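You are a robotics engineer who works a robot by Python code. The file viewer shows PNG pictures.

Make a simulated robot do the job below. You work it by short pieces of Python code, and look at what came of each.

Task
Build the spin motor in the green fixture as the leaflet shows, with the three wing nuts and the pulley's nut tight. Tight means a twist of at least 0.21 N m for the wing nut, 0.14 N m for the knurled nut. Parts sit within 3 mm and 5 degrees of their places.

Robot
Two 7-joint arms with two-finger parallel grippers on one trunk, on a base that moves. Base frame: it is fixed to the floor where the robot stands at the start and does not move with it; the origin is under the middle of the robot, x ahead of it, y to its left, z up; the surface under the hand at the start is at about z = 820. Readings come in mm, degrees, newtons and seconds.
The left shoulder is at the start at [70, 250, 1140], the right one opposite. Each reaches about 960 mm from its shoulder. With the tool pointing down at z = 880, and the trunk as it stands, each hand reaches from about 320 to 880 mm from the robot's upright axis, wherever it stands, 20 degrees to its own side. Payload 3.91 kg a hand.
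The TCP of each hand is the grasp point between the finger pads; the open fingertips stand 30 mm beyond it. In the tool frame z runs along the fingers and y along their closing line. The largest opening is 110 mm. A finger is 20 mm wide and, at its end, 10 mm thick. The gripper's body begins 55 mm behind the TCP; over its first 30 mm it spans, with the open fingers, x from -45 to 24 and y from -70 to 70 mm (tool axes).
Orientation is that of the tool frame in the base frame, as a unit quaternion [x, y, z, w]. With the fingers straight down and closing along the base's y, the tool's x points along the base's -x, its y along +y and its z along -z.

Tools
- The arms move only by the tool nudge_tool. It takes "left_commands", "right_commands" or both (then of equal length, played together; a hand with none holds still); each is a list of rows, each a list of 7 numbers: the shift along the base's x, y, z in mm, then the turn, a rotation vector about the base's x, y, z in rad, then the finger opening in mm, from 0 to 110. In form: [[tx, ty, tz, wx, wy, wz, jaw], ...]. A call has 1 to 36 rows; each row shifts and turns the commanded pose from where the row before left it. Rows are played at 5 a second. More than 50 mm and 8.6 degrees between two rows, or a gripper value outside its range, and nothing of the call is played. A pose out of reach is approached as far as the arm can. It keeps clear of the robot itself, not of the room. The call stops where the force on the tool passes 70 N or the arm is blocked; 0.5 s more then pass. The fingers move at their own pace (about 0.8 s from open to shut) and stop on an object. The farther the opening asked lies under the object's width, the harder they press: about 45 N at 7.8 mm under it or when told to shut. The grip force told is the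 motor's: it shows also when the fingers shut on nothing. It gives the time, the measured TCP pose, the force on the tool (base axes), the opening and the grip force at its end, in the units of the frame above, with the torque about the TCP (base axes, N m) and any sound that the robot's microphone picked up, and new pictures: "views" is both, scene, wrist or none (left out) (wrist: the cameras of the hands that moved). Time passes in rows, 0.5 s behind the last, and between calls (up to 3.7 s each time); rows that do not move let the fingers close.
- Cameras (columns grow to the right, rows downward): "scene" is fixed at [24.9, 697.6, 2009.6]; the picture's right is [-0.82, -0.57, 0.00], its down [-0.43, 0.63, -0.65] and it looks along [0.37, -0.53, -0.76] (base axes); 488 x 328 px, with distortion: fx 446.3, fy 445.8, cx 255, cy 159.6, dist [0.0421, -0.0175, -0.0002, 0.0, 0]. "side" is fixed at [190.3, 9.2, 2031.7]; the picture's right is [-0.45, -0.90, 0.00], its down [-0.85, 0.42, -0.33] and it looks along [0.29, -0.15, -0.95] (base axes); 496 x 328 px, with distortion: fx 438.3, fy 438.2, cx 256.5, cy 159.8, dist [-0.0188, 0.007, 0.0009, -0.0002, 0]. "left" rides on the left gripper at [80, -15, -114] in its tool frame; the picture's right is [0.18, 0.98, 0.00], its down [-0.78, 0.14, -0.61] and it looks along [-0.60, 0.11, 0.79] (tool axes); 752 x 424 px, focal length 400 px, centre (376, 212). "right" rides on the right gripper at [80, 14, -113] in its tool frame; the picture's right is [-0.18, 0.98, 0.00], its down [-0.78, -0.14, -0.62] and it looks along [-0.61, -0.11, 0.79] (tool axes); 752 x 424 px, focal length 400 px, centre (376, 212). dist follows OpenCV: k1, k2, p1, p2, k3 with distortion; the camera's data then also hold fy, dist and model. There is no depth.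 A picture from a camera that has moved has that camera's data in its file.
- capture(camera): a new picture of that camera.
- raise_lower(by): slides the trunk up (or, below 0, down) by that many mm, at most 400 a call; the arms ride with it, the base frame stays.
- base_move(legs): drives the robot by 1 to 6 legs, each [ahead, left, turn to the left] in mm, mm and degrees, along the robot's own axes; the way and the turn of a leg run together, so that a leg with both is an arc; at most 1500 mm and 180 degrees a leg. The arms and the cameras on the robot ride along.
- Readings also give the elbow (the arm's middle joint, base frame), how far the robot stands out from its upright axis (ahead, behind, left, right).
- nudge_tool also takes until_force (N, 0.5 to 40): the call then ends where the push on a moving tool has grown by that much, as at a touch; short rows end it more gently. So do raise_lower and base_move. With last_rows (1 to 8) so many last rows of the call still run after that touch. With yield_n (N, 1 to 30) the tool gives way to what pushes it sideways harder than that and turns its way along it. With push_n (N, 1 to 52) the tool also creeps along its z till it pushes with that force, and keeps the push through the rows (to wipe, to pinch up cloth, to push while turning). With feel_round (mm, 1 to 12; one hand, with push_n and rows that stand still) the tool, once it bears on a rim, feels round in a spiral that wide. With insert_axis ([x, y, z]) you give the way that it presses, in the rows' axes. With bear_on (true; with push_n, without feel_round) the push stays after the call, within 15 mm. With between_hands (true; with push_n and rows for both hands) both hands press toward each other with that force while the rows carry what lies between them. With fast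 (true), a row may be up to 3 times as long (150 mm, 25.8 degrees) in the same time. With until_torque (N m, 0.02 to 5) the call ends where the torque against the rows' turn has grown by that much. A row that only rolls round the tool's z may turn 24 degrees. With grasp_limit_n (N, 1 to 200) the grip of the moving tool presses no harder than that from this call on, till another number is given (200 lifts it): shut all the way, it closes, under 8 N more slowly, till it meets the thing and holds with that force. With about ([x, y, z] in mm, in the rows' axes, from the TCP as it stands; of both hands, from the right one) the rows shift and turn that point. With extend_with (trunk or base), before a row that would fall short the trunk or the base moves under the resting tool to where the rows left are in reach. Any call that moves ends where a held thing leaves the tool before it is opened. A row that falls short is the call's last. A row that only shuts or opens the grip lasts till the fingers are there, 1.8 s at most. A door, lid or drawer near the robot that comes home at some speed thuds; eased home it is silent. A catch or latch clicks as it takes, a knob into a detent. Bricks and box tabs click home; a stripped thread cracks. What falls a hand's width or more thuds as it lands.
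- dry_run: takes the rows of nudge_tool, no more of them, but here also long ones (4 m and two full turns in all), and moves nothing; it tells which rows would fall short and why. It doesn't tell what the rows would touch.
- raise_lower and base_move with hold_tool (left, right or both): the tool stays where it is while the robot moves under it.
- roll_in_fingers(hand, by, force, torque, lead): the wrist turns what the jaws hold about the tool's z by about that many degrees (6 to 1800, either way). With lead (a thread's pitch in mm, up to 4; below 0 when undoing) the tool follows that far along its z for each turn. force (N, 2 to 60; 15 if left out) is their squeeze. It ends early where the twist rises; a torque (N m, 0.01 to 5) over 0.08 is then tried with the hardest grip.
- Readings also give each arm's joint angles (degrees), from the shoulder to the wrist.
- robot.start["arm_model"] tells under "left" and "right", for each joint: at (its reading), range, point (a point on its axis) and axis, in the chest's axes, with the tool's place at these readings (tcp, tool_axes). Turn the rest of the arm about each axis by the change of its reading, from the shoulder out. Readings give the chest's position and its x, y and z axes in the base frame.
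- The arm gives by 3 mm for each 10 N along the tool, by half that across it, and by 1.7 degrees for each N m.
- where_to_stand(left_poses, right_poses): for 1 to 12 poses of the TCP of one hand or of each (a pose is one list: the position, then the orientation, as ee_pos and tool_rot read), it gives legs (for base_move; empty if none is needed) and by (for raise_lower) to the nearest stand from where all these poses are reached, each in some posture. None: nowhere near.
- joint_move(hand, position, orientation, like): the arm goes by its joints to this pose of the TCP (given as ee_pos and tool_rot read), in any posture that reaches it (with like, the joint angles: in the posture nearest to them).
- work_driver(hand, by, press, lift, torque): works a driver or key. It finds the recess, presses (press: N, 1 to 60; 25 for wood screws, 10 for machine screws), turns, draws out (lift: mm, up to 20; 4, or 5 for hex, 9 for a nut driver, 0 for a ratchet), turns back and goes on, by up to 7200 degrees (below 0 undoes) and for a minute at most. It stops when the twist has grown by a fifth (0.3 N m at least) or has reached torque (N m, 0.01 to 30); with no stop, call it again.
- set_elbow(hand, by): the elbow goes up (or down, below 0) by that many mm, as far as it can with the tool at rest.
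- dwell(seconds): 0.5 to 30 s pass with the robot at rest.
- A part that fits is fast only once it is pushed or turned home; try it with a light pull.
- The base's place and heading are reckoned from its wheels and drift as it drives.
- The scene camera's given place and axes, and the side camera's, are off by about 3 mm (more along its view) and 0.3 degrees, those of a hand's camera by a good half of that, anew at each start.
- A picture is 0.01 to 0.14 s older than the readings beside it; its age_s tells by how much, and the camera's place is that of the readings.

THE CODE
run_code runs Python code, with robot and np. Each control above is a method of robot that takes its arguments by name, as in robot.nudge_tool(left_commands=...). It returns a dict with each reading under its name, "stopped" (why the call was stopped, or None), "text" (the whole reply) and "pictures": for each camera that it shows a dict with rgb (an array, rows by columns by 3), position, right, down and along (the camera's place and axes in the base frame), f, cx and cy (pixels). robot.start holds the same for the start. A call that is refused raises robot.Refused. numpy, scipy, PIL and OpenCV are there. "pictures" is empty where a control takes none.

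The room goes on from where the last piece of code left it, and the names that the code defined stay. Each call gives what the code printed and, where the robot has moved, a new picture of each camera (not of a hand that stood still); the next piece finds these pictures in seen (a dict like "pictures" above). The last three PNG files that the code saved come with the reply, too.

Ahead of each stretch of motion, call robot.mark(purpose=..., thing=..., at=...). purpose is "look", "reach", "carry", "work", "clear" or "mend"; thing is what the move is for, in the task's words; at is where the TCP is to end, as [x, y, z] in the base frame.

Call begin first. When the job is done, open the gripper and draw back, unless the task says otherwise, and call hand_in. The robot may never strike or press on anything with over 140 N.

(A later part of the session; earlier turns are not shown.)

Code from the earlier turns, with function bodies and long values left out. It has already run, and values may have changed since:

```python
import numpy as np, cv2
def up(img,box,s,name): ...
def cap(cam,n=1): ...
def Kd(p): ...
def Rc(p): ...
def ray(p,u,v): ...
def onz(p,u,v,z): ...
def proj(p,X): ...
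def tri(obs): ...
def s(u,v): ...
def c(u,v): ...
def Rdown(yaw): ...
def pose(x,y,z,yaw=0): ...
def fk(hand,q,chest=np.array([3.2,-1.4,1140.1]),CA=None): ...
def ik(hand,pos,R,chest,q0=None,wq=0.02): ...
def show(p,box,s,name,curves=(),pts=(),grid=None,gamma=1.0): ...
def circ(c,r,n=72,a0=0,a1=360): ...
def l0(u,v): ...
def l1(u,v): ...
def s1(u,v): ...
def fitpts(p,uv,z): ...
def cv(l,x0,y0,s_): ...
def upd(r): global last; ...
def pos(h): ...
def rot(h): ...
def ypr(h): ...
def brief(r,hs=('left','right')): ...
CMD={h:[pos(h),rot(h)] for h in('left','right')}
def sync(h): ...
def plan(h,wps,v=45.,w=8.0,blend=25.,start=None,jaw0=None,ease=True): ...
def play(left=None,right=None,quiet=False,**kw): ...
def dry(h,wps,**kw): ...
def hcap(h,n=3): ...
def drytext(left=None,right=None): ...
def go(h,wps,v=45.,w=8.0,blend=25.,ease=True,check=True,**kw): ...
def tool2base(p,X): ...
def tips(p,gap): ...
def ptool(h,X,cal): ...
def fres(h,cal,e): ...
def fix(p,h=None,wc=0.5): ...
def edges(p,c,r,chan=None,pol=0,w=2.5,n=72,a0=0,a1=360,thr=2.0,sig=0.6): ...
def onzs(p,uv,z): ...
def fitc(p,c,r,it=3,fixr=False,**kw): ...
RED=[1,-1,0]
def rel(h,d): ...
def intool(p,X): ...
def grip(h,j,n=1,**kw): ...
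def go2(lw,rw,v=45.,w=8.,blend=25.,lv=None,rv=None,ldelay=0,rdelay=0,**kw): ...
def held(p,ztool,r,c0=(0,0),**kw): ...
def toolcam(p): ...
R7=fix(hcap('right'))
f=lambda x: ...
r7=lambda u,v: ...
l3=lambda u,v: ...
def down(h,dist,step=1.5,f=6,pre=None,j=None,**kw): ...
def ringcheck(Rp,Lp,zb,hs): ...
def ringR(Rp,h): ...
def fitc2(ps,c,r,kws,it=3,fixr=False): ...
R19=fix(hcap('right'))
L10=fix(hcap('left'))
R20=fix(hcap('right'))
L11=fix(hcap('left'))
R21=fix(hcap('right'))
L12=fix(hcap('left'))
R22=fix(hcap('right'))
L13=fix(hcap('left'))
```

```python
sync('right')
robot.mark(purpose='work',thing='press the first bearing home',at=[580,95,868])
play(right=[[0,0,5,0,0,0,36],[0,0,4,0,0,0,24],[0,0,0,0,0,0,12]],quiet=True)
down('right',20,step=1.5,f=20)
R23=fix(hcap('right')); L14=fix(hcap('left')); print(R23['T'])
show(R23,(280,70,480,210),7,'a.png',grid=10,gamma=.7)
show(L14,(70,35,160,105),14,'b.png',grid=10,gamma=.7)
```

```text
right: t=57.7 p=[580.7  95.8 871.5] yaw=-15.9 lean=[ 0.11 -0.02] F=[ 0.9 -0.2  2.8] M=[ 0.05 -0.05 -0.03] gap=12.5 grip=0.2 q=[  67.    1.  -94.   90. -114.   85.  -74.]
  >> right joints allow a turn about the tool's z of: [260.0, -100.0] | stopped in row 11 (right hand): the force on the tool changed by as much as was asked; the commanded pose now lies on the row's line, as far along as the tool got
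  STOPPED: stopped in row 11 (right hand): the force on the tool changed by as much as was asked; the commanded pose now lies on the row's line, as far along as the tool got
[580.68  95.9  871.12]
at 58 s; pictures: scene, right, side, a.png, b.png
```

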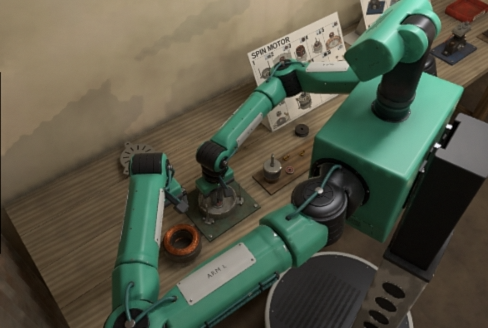

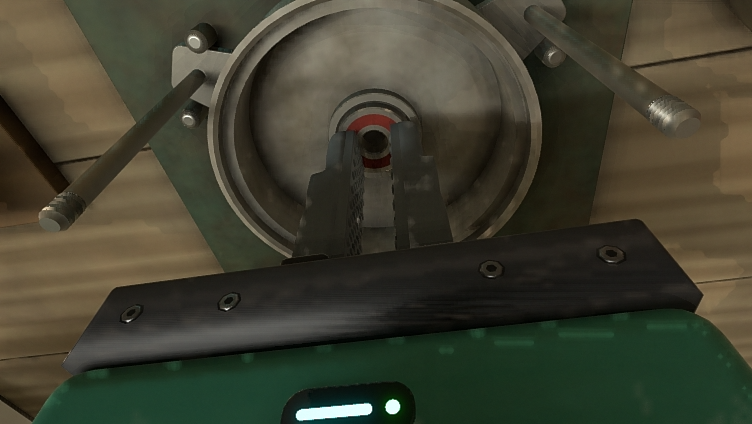

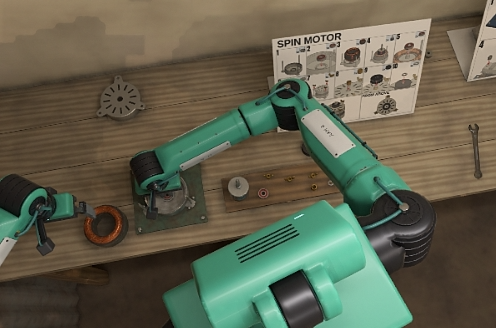

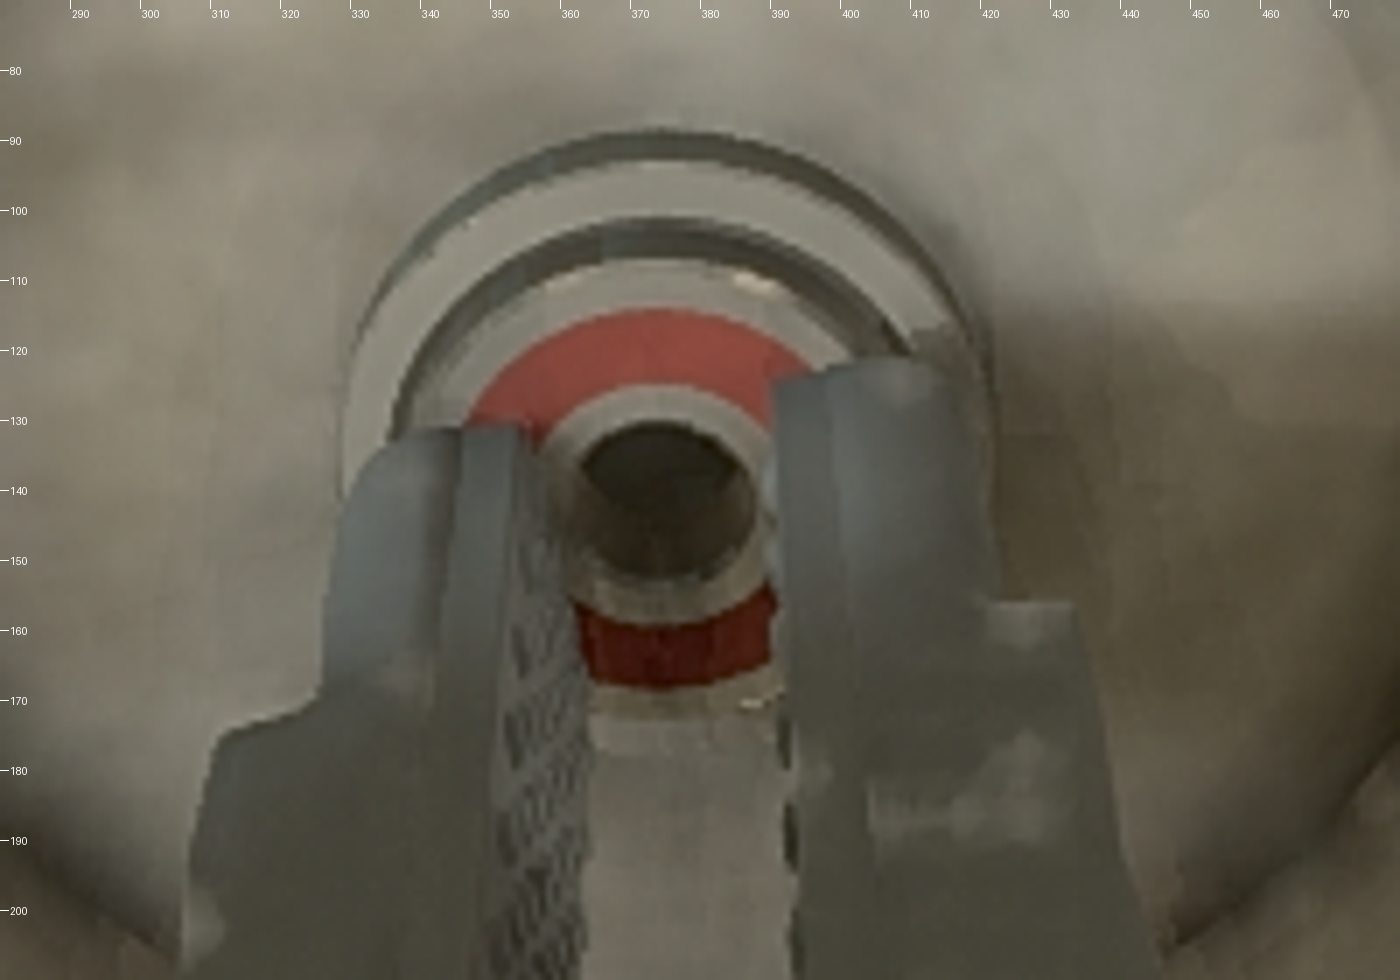

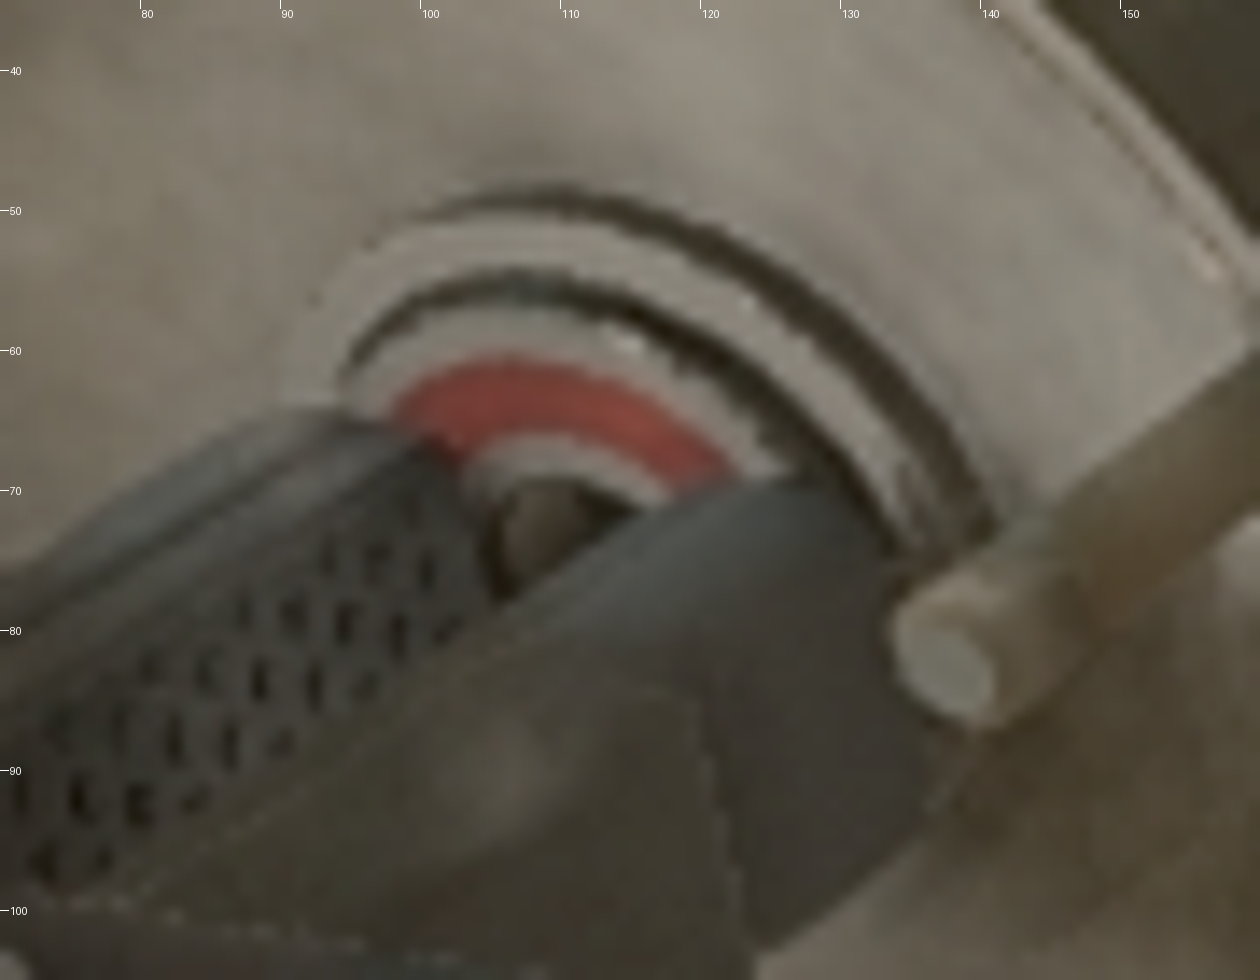

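```python
TIP=34.2
AX=np.array([579.7,95.0])
sync('right')
robot.mark(purpose='reach',thing='stator',at=[566,278,885])
go2([((566,280,960),Rdown(-16),110)],[(rel('right',[0,0,110]),None,30),((560,10,1025),None,40),((497,-90,1030),None,44)],ldelay=3,lv=30)
L15=fix(hcap('left')); R24=fix(hcap('right'))
show(L15,(200,0,560,240),4.5,'a.png',grid=10,gamma=.7)
show(R24,(260,0,500,220),5,'b.png',grid=10,gamma=.8)
```

```text
left: t=60.5 p=[563.1 280.1 960. ] yaw=-16.1 lean=[ 0.32 -0.16] F=[ 0.8 -0.2 -0.3] M=[0.   0.01 0.  ] gap=109.8 grip=0.1 q=[  75.   69.  -92.  126. -104.   80. -138.]
right: t=60.5 p=[ 496.9  -92.1 1029.2] yaw=-15.7 lean=[-0.21  0.14] F=[ 0.1 -0.2 -0.1] M=[-0.01  0.03  0.01] gap=43.5 grip=0.0 q=[  75.   28.  -83.  131. -100.   98.  -63.]
  >> left joints allow a turn about the tool's z of: [30.0, -310.0] | right joints allow a turn about the tool's z of: [240.0, -110.0]
at 61 s; pictures: scene, right, left, side, a.png, b.png
```

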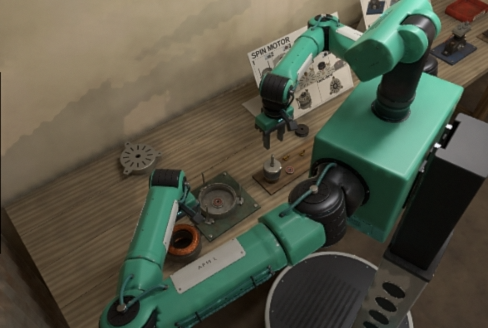

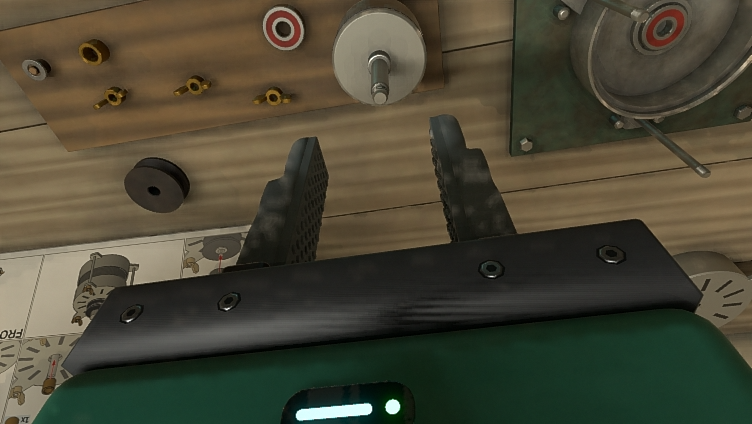

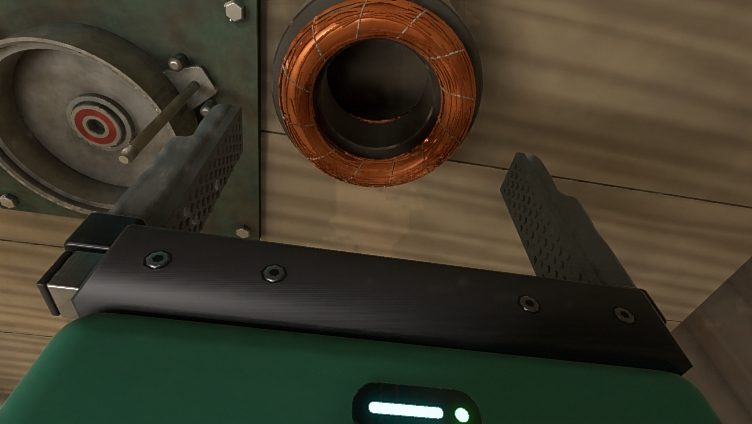

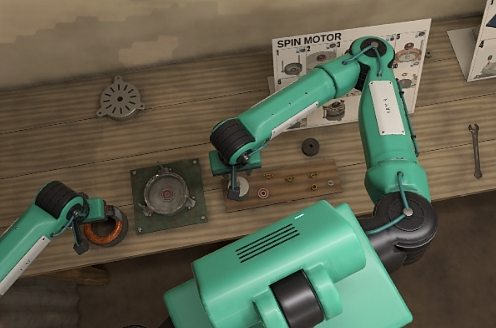

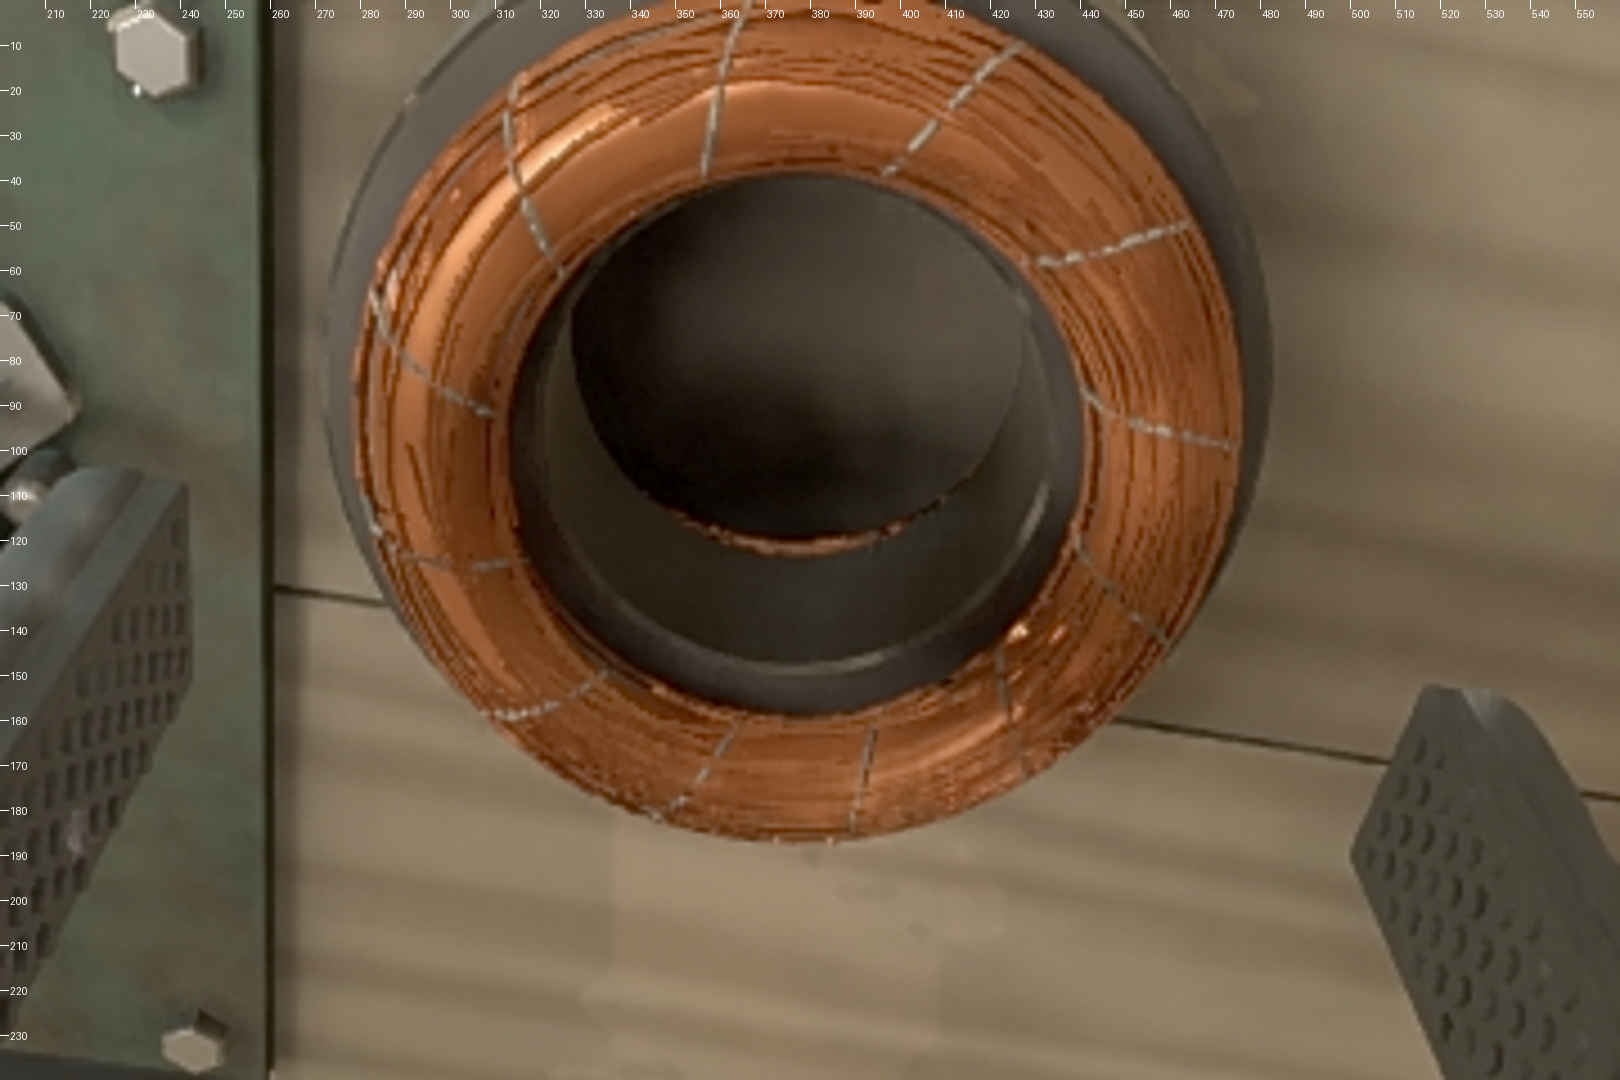

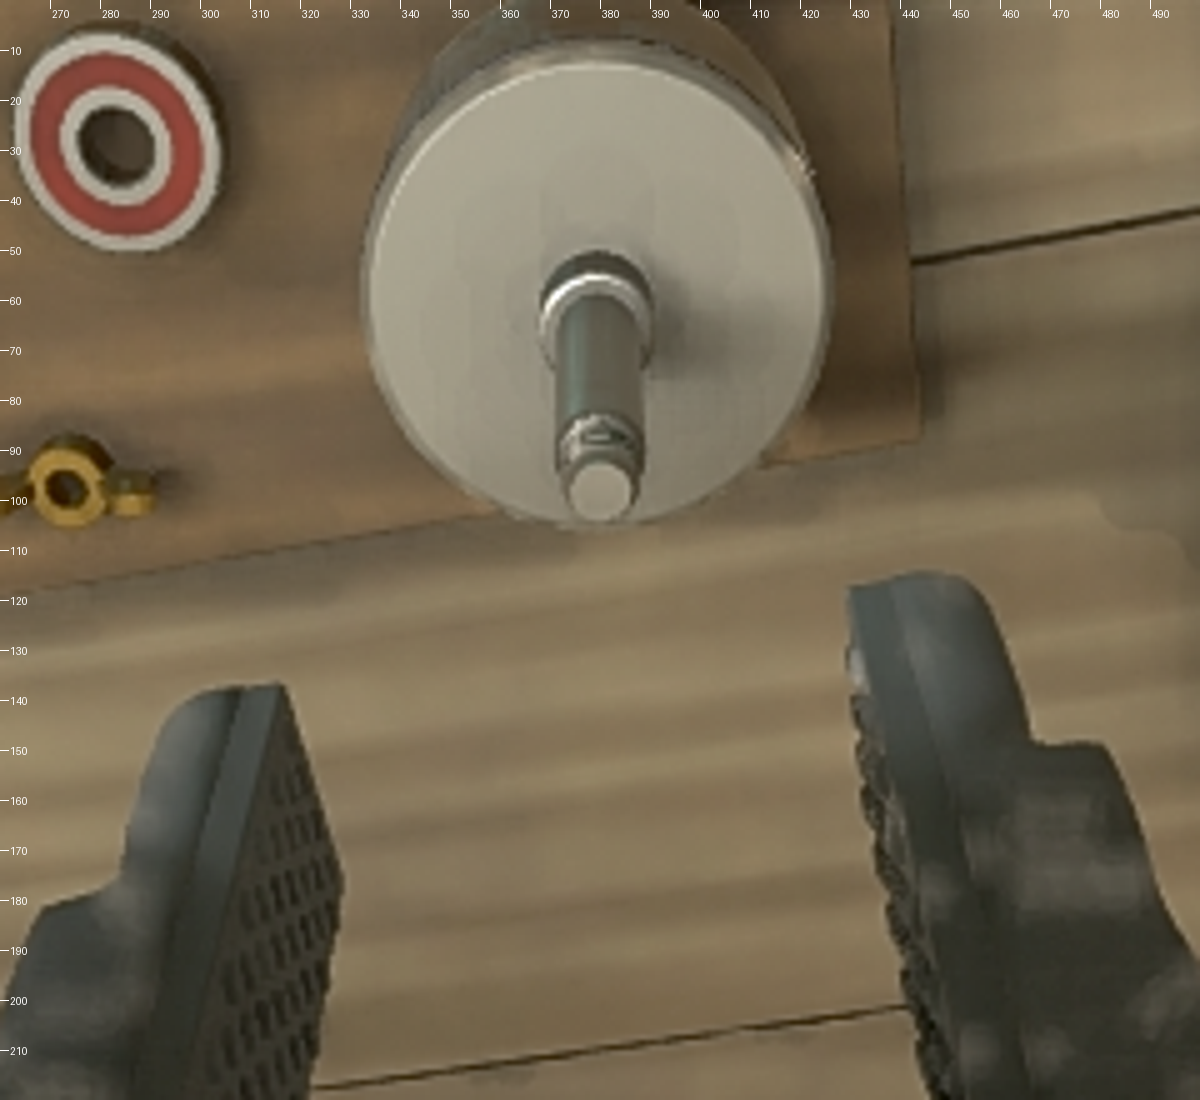

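```python
print(L15['T'],CMD['left'][0])
print('brg in L15',fitc(L15,[579.7,95,837.3],12.52,chan=RED,pol=-1,w=6), fitc(L14,[579.7,95,837.3],12.52,chan=RED,pol=-1,w=4,a0=130,a1=220,fixr=True))
print('brg stereo',fitc2([L15,R24],[579.7,95,837.3],12.52,[dict(chan=RED,pol=-1,w=5),dict(chan=RED,pol=-1,w=4)]))
o15=cv([(327,370),(345,220),(410,98),(500,15),(1160,50),(1235,165),(1272,330),(1255,480),(1215,580),(350,520),(395,625)],200,0,4.5)
b15=cv([(540,440),(570,545),(650,625),(790,668),(900,655),(1000,580),(1045,490),(1035,320)],200,0,4.5)
bb15=cv([(570,330),(590,420),(660,500),(790,537),(900,520),(985,450),(1022,340)],200,0,4.5)
for z in (860,865,870,875): print(z,'outer',fitpts(L15,o15,z),'bore',fitpts(L15,b15,z))
for z in (825,830,835): print(z,'bore bottom',fitpts(L15,bb15,z))
show(L14,(230,0,420,130),7,'a.png',grid=10,gamma=.6)
show(L15,(0,10,230,220),6,'b.png',grid=10,gamma=.6)
```

```text
[563.46 279.36 960.35] [566. 280. 960.]
brg in L15 (array([579.57,  92.24, 837.3 ]), 12.42, 0.12, 72) (array([579.45,  93.83, 837.3 ]), 12.52, 0.18, 72)
brg stereo (array([577.53,  95.3 , 841.03]), 12.26, 0.38)
860 outer (array([569.24, 277.48, 860.  ]), np.float64(58.42324478868794), np.float64(0.6053001504035893)) bore (array([569.74, 277.45, 860.  ]), np.float64(32.14560321456066), np.float64(0.315193613249202))
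865 outer (array([567.19, 277.69, 865.  ]), np.float64(57.06566497633667), np.float64(0.5912348024830082)) bore (array([567.68, 277.66, 865.  ]), np.float64(31.398636452659474), np.float64(0.3078694653372))
870 outer (array([565.15, 277.9 , 870.  ]), np.float64(55.70808516398288), np.float64(0.5771694545624542)) bore (array([565.62, 277.87, 870.  ]), np.float64(30.651669690749326), np.float64(0.3005453174252508))
875 outer (array([563.1 , 278.11, 875.  ]), np.float64(54.35050535162799), np.float64(0.5631041066418871)) bore (array([563.57, 278.09, 875.  ]), np.float64(29.904702928848515), np.float64(0.2932211695132641))
825 bore bottom (array([567.88, 277.41, 825.  ]), np.float64(31.812872838290332), np.float64(0.4965280957263291))
830 bore bottom (array([566.15, 277.59, 830.  ]), np.float64(31.177058555315924), np.float64(0.4866044507680644))
835 bore bottom (array([564.42, 277.78, 835.  ]), np.float64(30.54124427236644), np.float64(0.4766808058096198))
at 61 s; pictures: a.png, b.png
```

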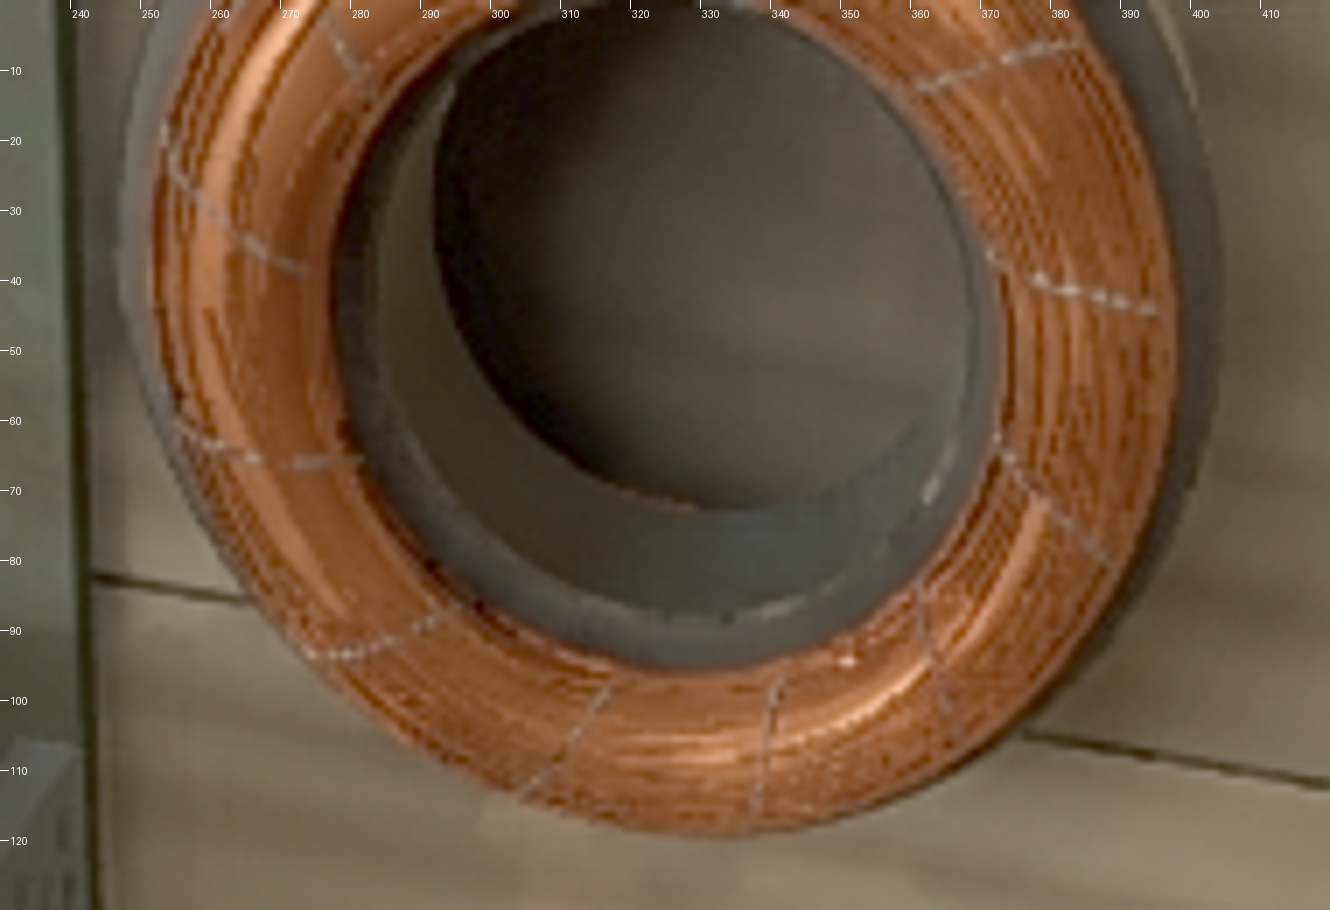

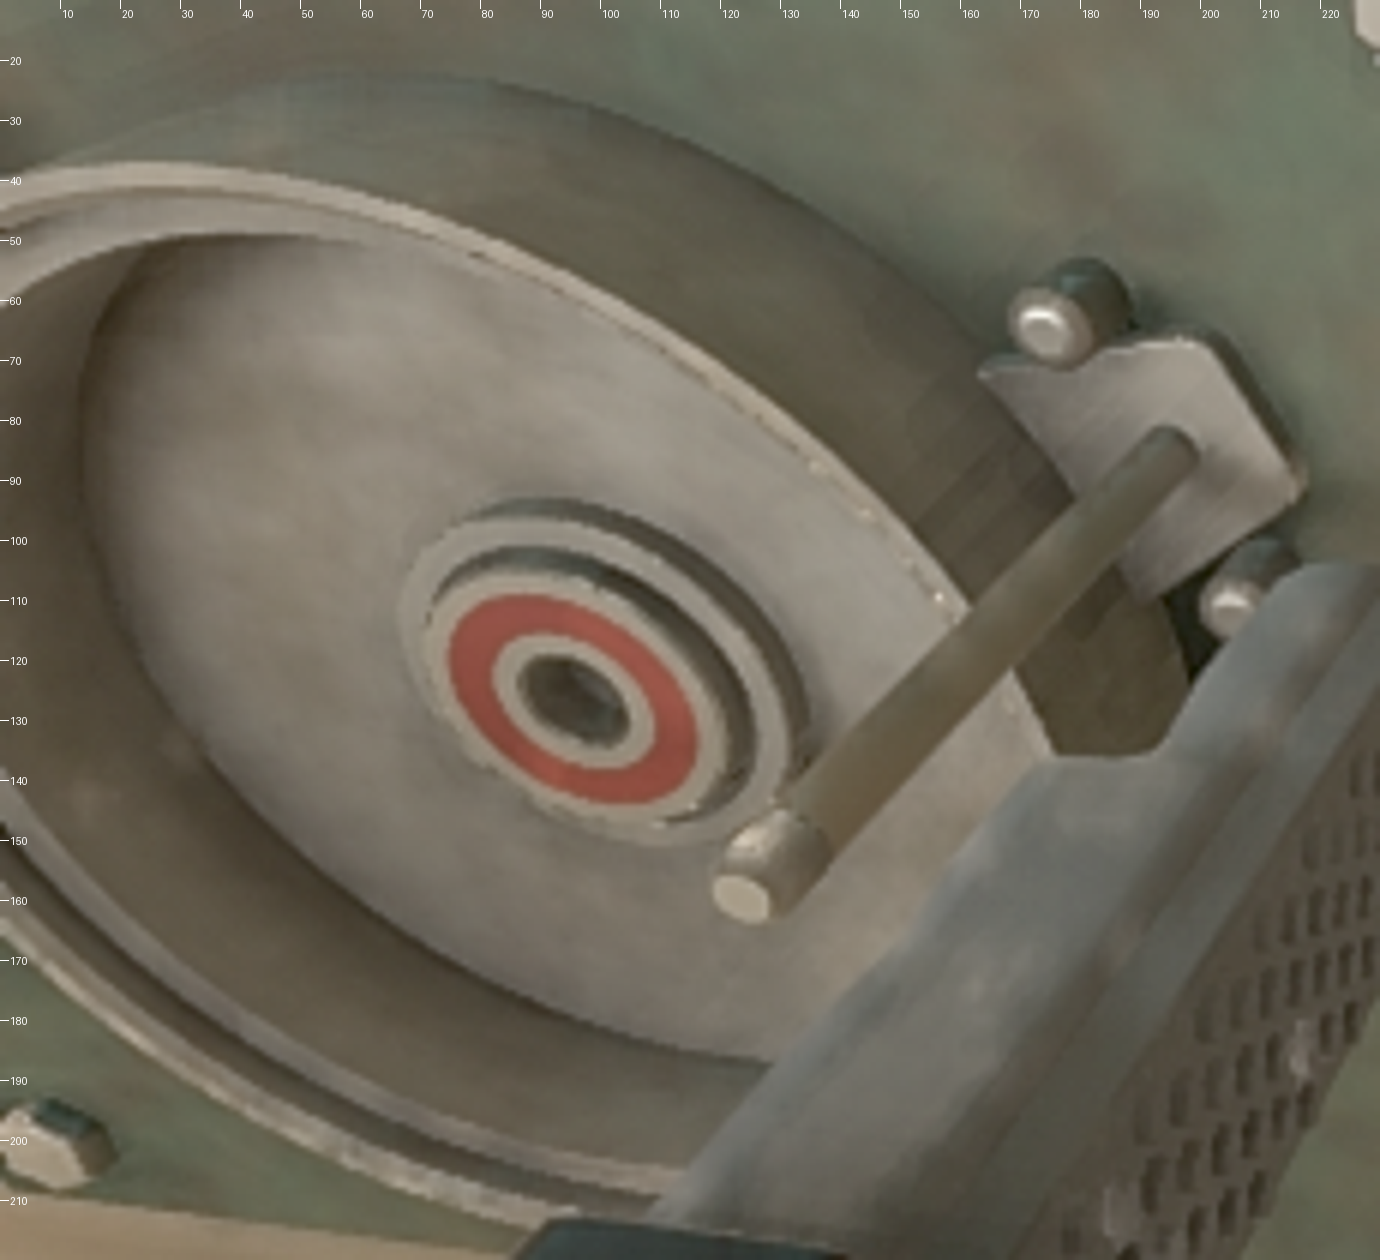

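```python
o14=cv([(160,0),(125,130),(118,240),(140,390),(200,520),(1150,0),(1200,120),(1222,280),(1200,450),(1140,580)],230,0,7)
b14=cv([(400,170),(378,300),(410,440),(520,570),(690,620),(790,607),(880,555),(935,485),(968,330),(930,170),(860,80)],230,0,7)
bb14=cv([(455,85),(433,200),(465,340),(550,440),(700,510),(820,495),(920,420)],230,0,7)
for z in (862,866,870,874): print(z,'outer',*fitpts(L14,o14,z)[:2],*fitpts(L15,o15,z)[:2],'bore',*fitpts(L14,b14,z)[:2],*fitpts(L15,b15,z)[:2])
for z in (824,828,832,836): print(z,*fitpts(L14,bb14,z)[:2],*fitpts(L15,bb15,z)[:2])
print(tri([(L15,200+157/4.5,52/4.5),(L14,0,0)]) if 0 else '')
for z in (854,856,858,860):
    print(z,fitc(R23,[579.7,95,z],60*(985-z)/127,pol=-1,w=4,a0=70,a1=270),fitc(R7,[579.7,95,z],60*(1069-z)/211,pol=-1,w=3))
show(R23,(195,20,300,200),8,'a.png',grid=10,gamma=.7,curves=[circ([579.7,95,858],60,360),circ([579.7,95,858],57,360),circ([579.7,95,853],56,360),circ([579.7,95,853],52,360)])
```

```text
862 outer [567.13 277.12 862.  ] 56.684665422802134 [568.42 277.57 862.  ] 57.880212863746735 bore [568.4  277.02 862.  ] 30.933111343457032 [568.91 277.54 862.  ] 31.84681650980342
866 outer [566.06 277.72 866.  ] 55.93431801108051 [566.78 277.73 866.  ] 56.794149013864335 bore [567.31 277.62 866.  ] 30.52364292973377 [567.27 277.71 866.  ] 31.249243100282225
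870 outer [564.99 278.33 870.  ] 55.18397059935778 [565.15 277.9  870.  ] 55.70808516398288 bore [566.23 278.23 870.  ] 30.114174516009975 [565.62 277.87 870.  ] 30.651669690749326
874 outer [563.92 278.94 874.  ] 54.43362318763685 [563.51 278.07 874.  ] 54.62202131410111 bore [565.14 278.84 874.  ] 29.704706102291986 [563.98 278.04 874.  ] 30.054096281216374
824 [568.55 277.16 824.  ] 31.51980994696869 [568.23 277.37 824.  ] 31.940035694873394
828 [567.58 277.7  828.  ] 31.149182951313687 [566.84 277.52 828.  ] 31.431384268509408
832 [566.62 278.24 832.  ] 30.778555955679124 [565.46 277.67 832.  ] 30.922732842134756
836 [565.65 278.78 836.  ] 30.407928960011194 [564.07 277.81 836.  ] 30.41408141576732

854 (array([581.56,  94.8 , 854.  ]), 62.55, 0.08, 55) (array([581.65,  94.2 , 854.  ]), 61.71, 0.26, 42)
856 (array([580.45,  95.35, 856.  ]), 61.61, 0.08, 55) (array([580.94,  94.53, 856.  ]), 61.13, 0.26, 42)
858 (array([579.33,  95.9 , 858.  ]), 60.65, 0.07, 55) (array([580.24,  94.86, 858.  ]), 60.56, 0.25, 42)
860 (array([577.61,  94.61, 860.  ]), 57.81, 0.19, 39) (array([579.54,  95.18, 860.  ]), 59.99, 0.23, 41)
at 61 s; pictures: a.png
```

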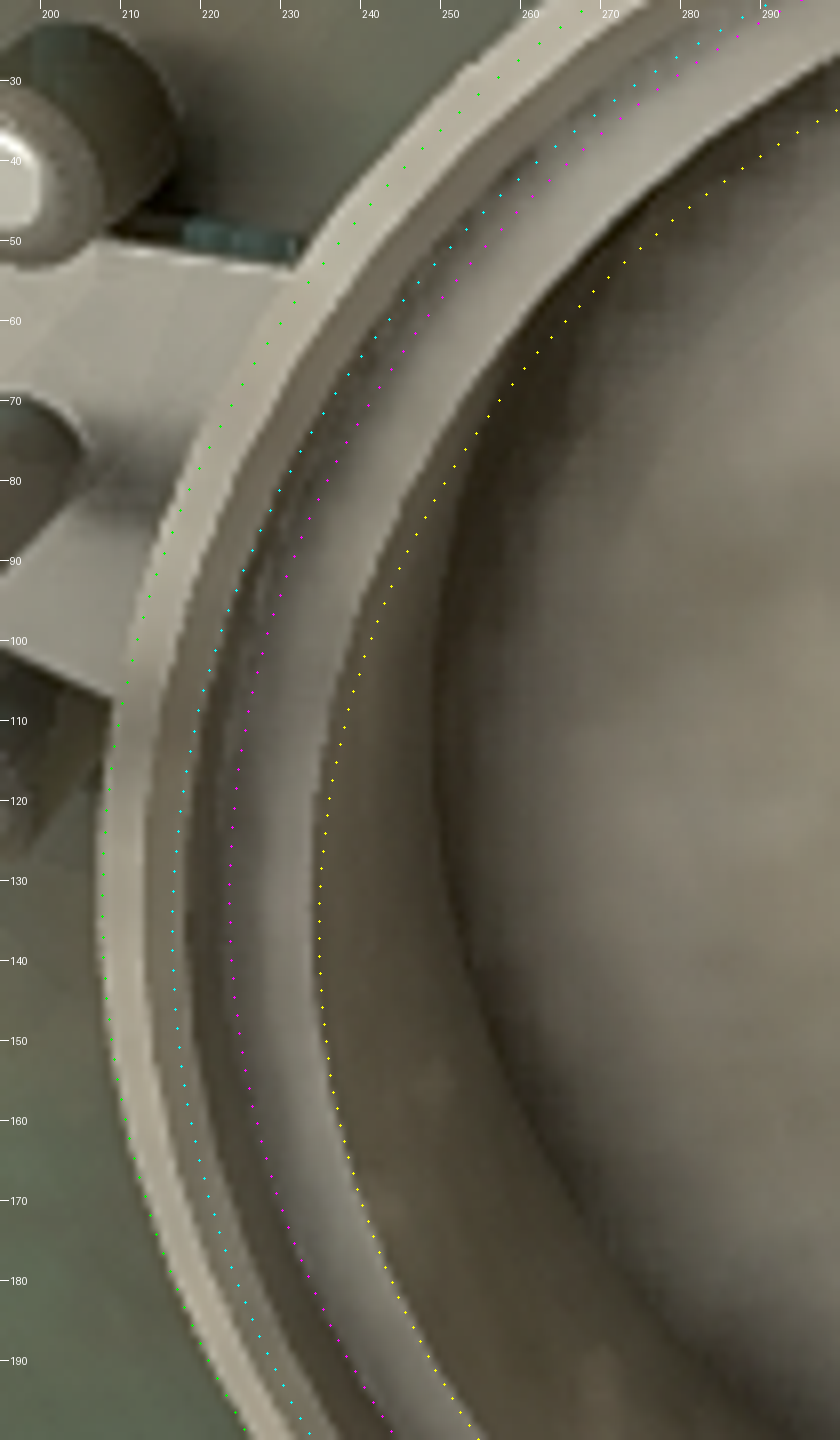

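```python
g=np.array([565.6,277.8,0])+42.6*np.array([np.cos(np.radians(74)),np.sin(np.radians(74)),0]); g[2]=876.5
d=g-L15['T']; print(d)
robot.mark(purpose='reach',thing='stator',at=list(g))
go('left',[(rel('left',[d[0],d[1],-22]),None,46),(rel('left',[d[0],d[1],-35]),None,46),(rel('left',d),None,46)],v=20,blend=8)
L16=fix(hcap('left')); print(L16['T'])
show(L16,(0,0,560,260),3,'a.png',grid=20,gamma=.6,curves=[circ([565.6,277.8,869],55.9,120),circ([565.6,277.8,869],30.8,120),circ([565.6,277.8,832],55.9,120)])
```

```text
[ 13.88  39.39 -83.85]
left: t=62.3 p=[577.8 319.4 874.8] yaw=-16.2 lean=[ 0.06 -0.36] F=[-0.9 -0.6  0.6] M=[ 0.02 -0.01  0.  ] gap=45.5 grip=0.1 q=[  68.   69.  -96.  117. -110.   70. -144.]
  >> left joints allow a turn about the tool's z of: [30.0, -320.0]
[577.22 319.57 874.74]
at 62 s; pictures: scene, left, side, a.png
```

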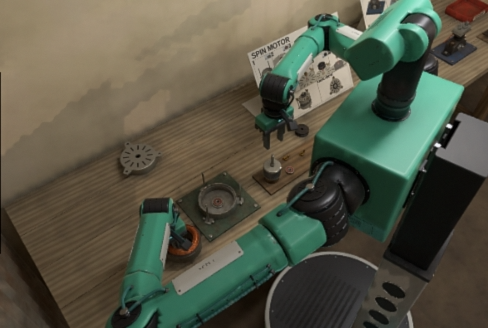

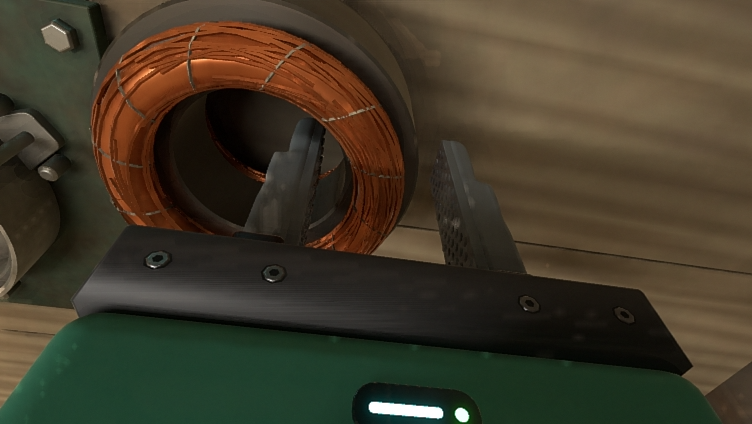

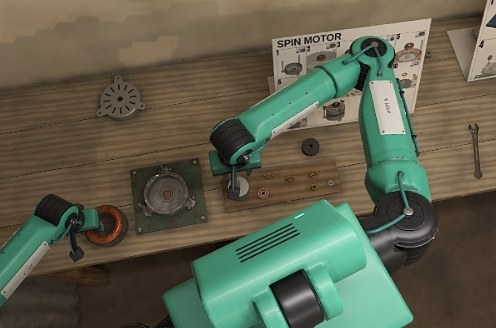

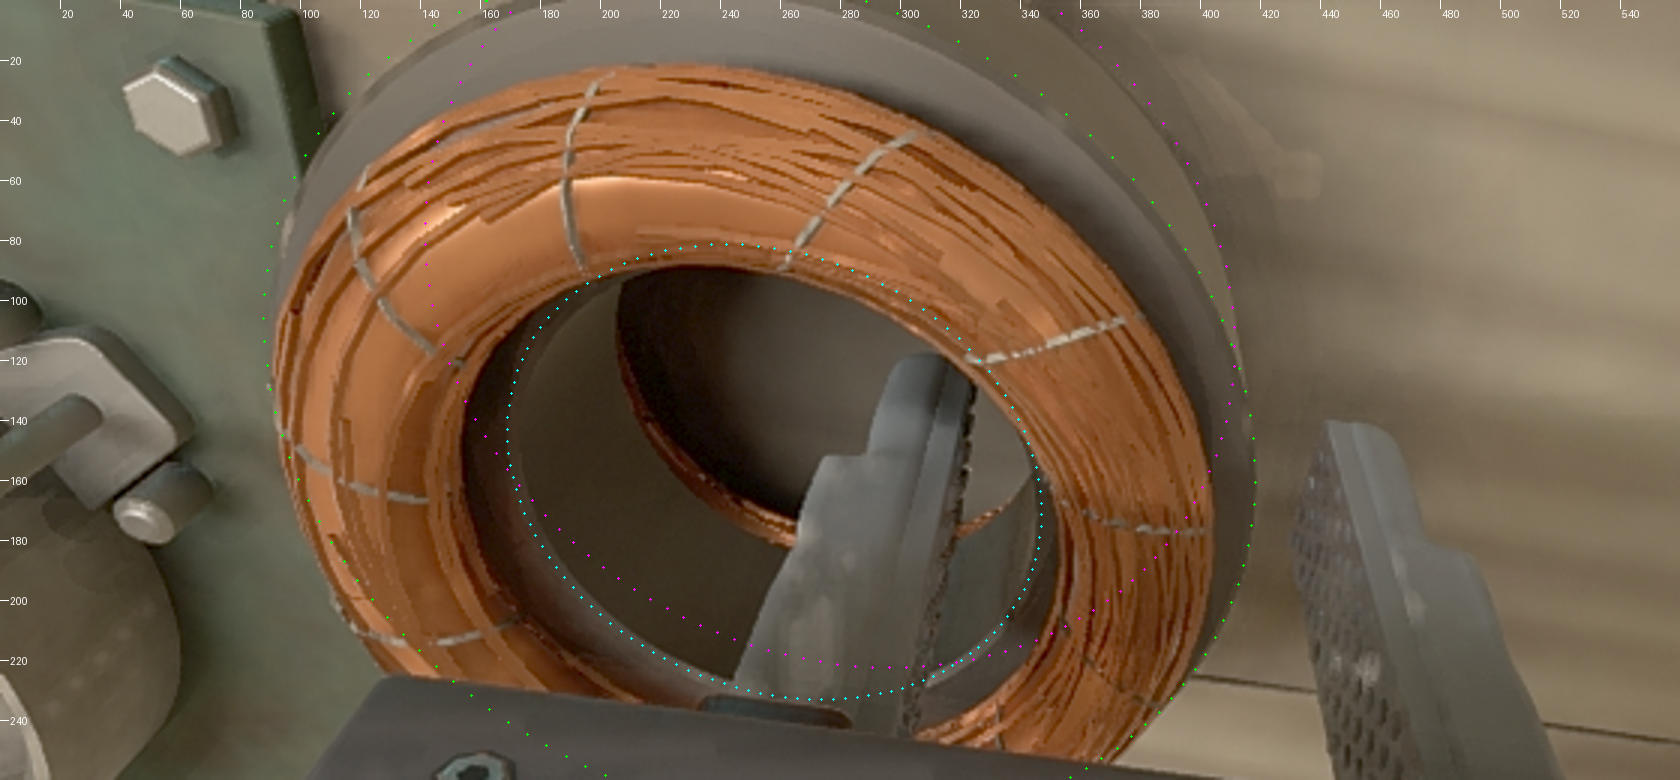

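```python
grip('left',0)
L17=fix(hcap('left'))
robot.mark(purpose='carry',thing='stator',at=[591,136,897])
go('left',[(rel('left',[0,0,25]),None,0)],v=12)
L18=fix(hcap('left'))
a=show(L17,(60,0,480,260),3,None,grid=20,gamma=.6); b=show(L18,(60,0,480,260),3,None,grid=20,gamma=.6); a.save('a.png'); b.save('b.png')
```

```text
left: t=63.3 p=[577.9 319.9 876.7] yaw=-15.9 lean=[ 0.55 -0.19] F=[ 0.1 -2.1 -0.5] M=[ 0.06 -0.01  0.  ] gap=27.5 grip=45.0 q=[  68.   69.  -96.  117. -111.   70. -144.]
  >> left_mean force: [0.52, -1.67, -0.11] | right_mean force: [-0.11, 0.08, -0.27] | left joints allow a turn about the tool's z of: [30.0, -320.0]
left: t=65.5 p=[578. 320. 900.] yaw=-16.0 lean=[ 0.34 -0.05] F=[  0.1  -0.7 -16.3] M=[ 0.67 -0.21  0.01] gap=27.4 grip=44.6 q=[  70.   70.  -94.  119. -108.   73. -144.]
  >> left joints allow a turn about the tool's z of: [30.0, -320.0]
at 66 s; pictures: scene, left, side, a.png, b.png
```

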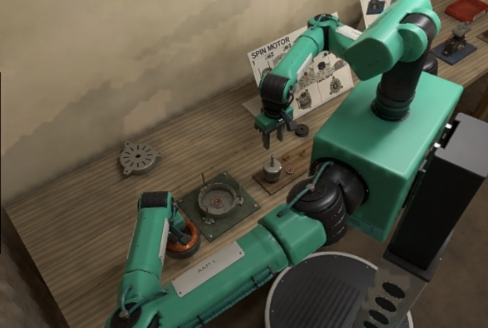

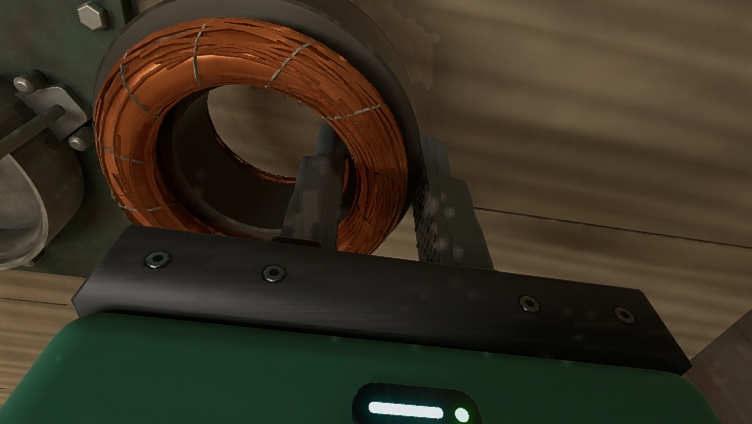

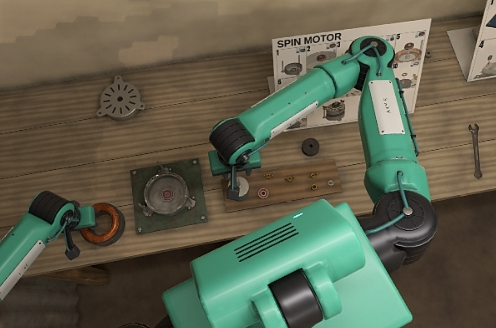

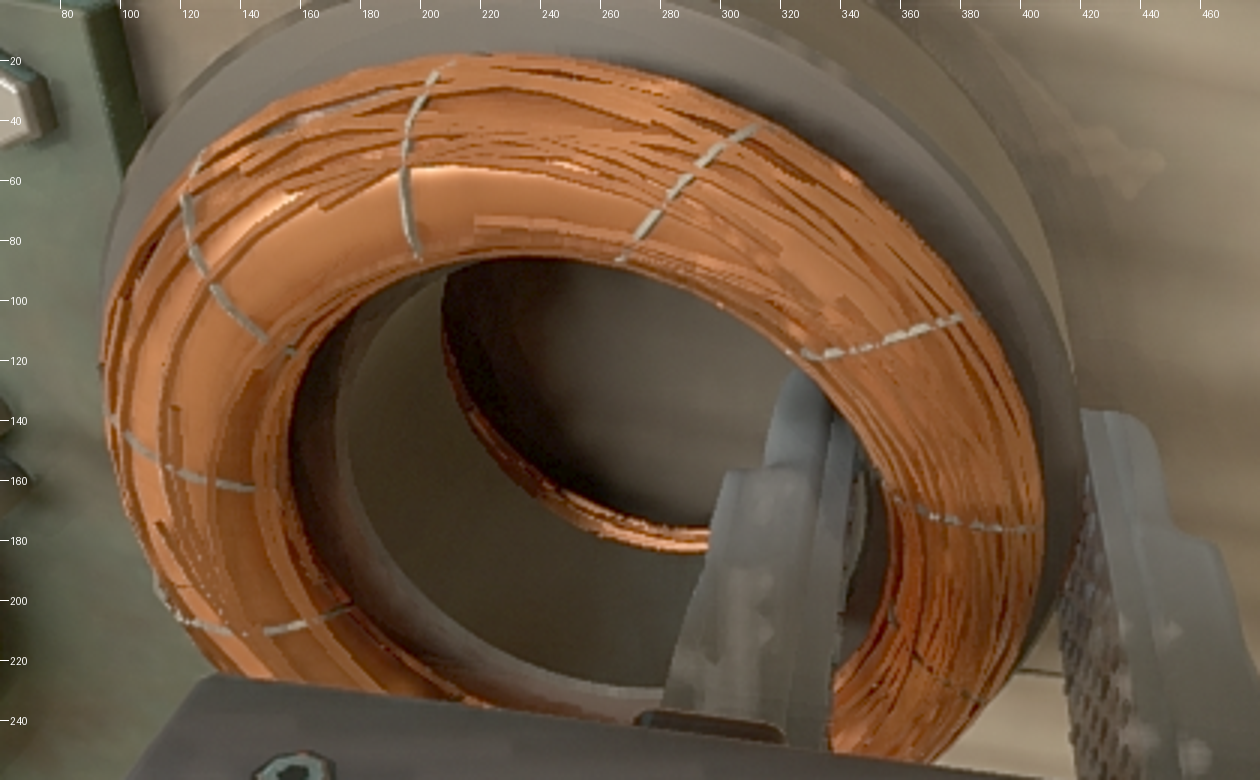

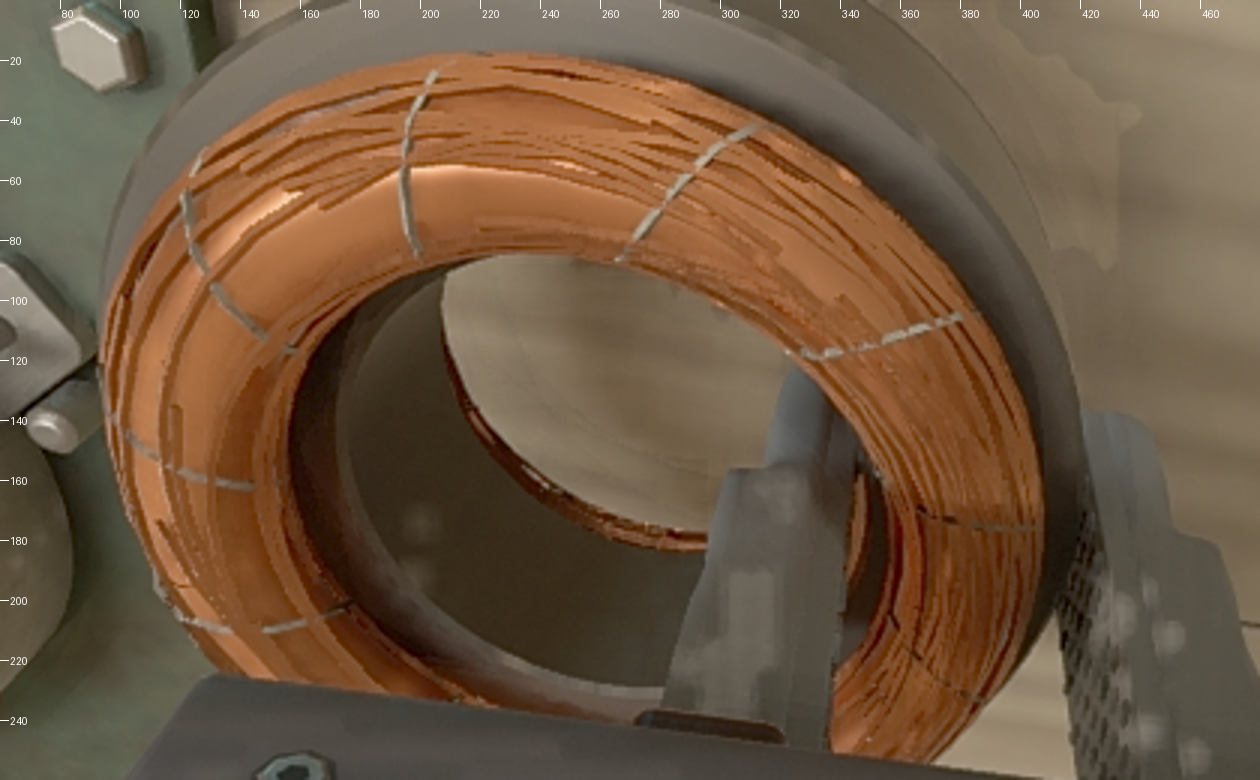

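```python
off=CMD['left'][0]-L18['T']; print(off)
tg=np.array([579.7+12.0,94.0+41.4,0])+off
go('left',[(rel('left',[0,0,70]),None,0),((584+off[0],270+off[1],1000),None,0),((tg[0],tg[1],1000),None,0),((tg[0],tg[1],975),None,0),((tg[0],tg[1],925),None,0)],v=28,blend=15)
L19=fix(hcap('left')); R25=fix(hcap('right')); print(L19['T'])
show(L19,(0,0,520,260),3.2,'a.png',grid=20,gamma=.6)
show(R25,(500,0,752,200),6,'b.png',grid=20,gamma=.6)
```

```text
[ 1.95 -1.06  0.71]
left: t=68.7 p=[590.2 134.7 922.5] yaw=-16.0 lean=[0.36 0.07] F=[  0.    0.3 -15.5] M=[ 0.66 -0.17  0.  ] gap=27.4 grip=45.6 q=[  75.   45.  -95.  120. -108.   82. -120.]
  >> left joints allow a turn about the tool's z of: [50.0, -310.0]
[591.31 134.61 922.85]
at 69 s; pictures: scene, left, side, a.png, b.png
```

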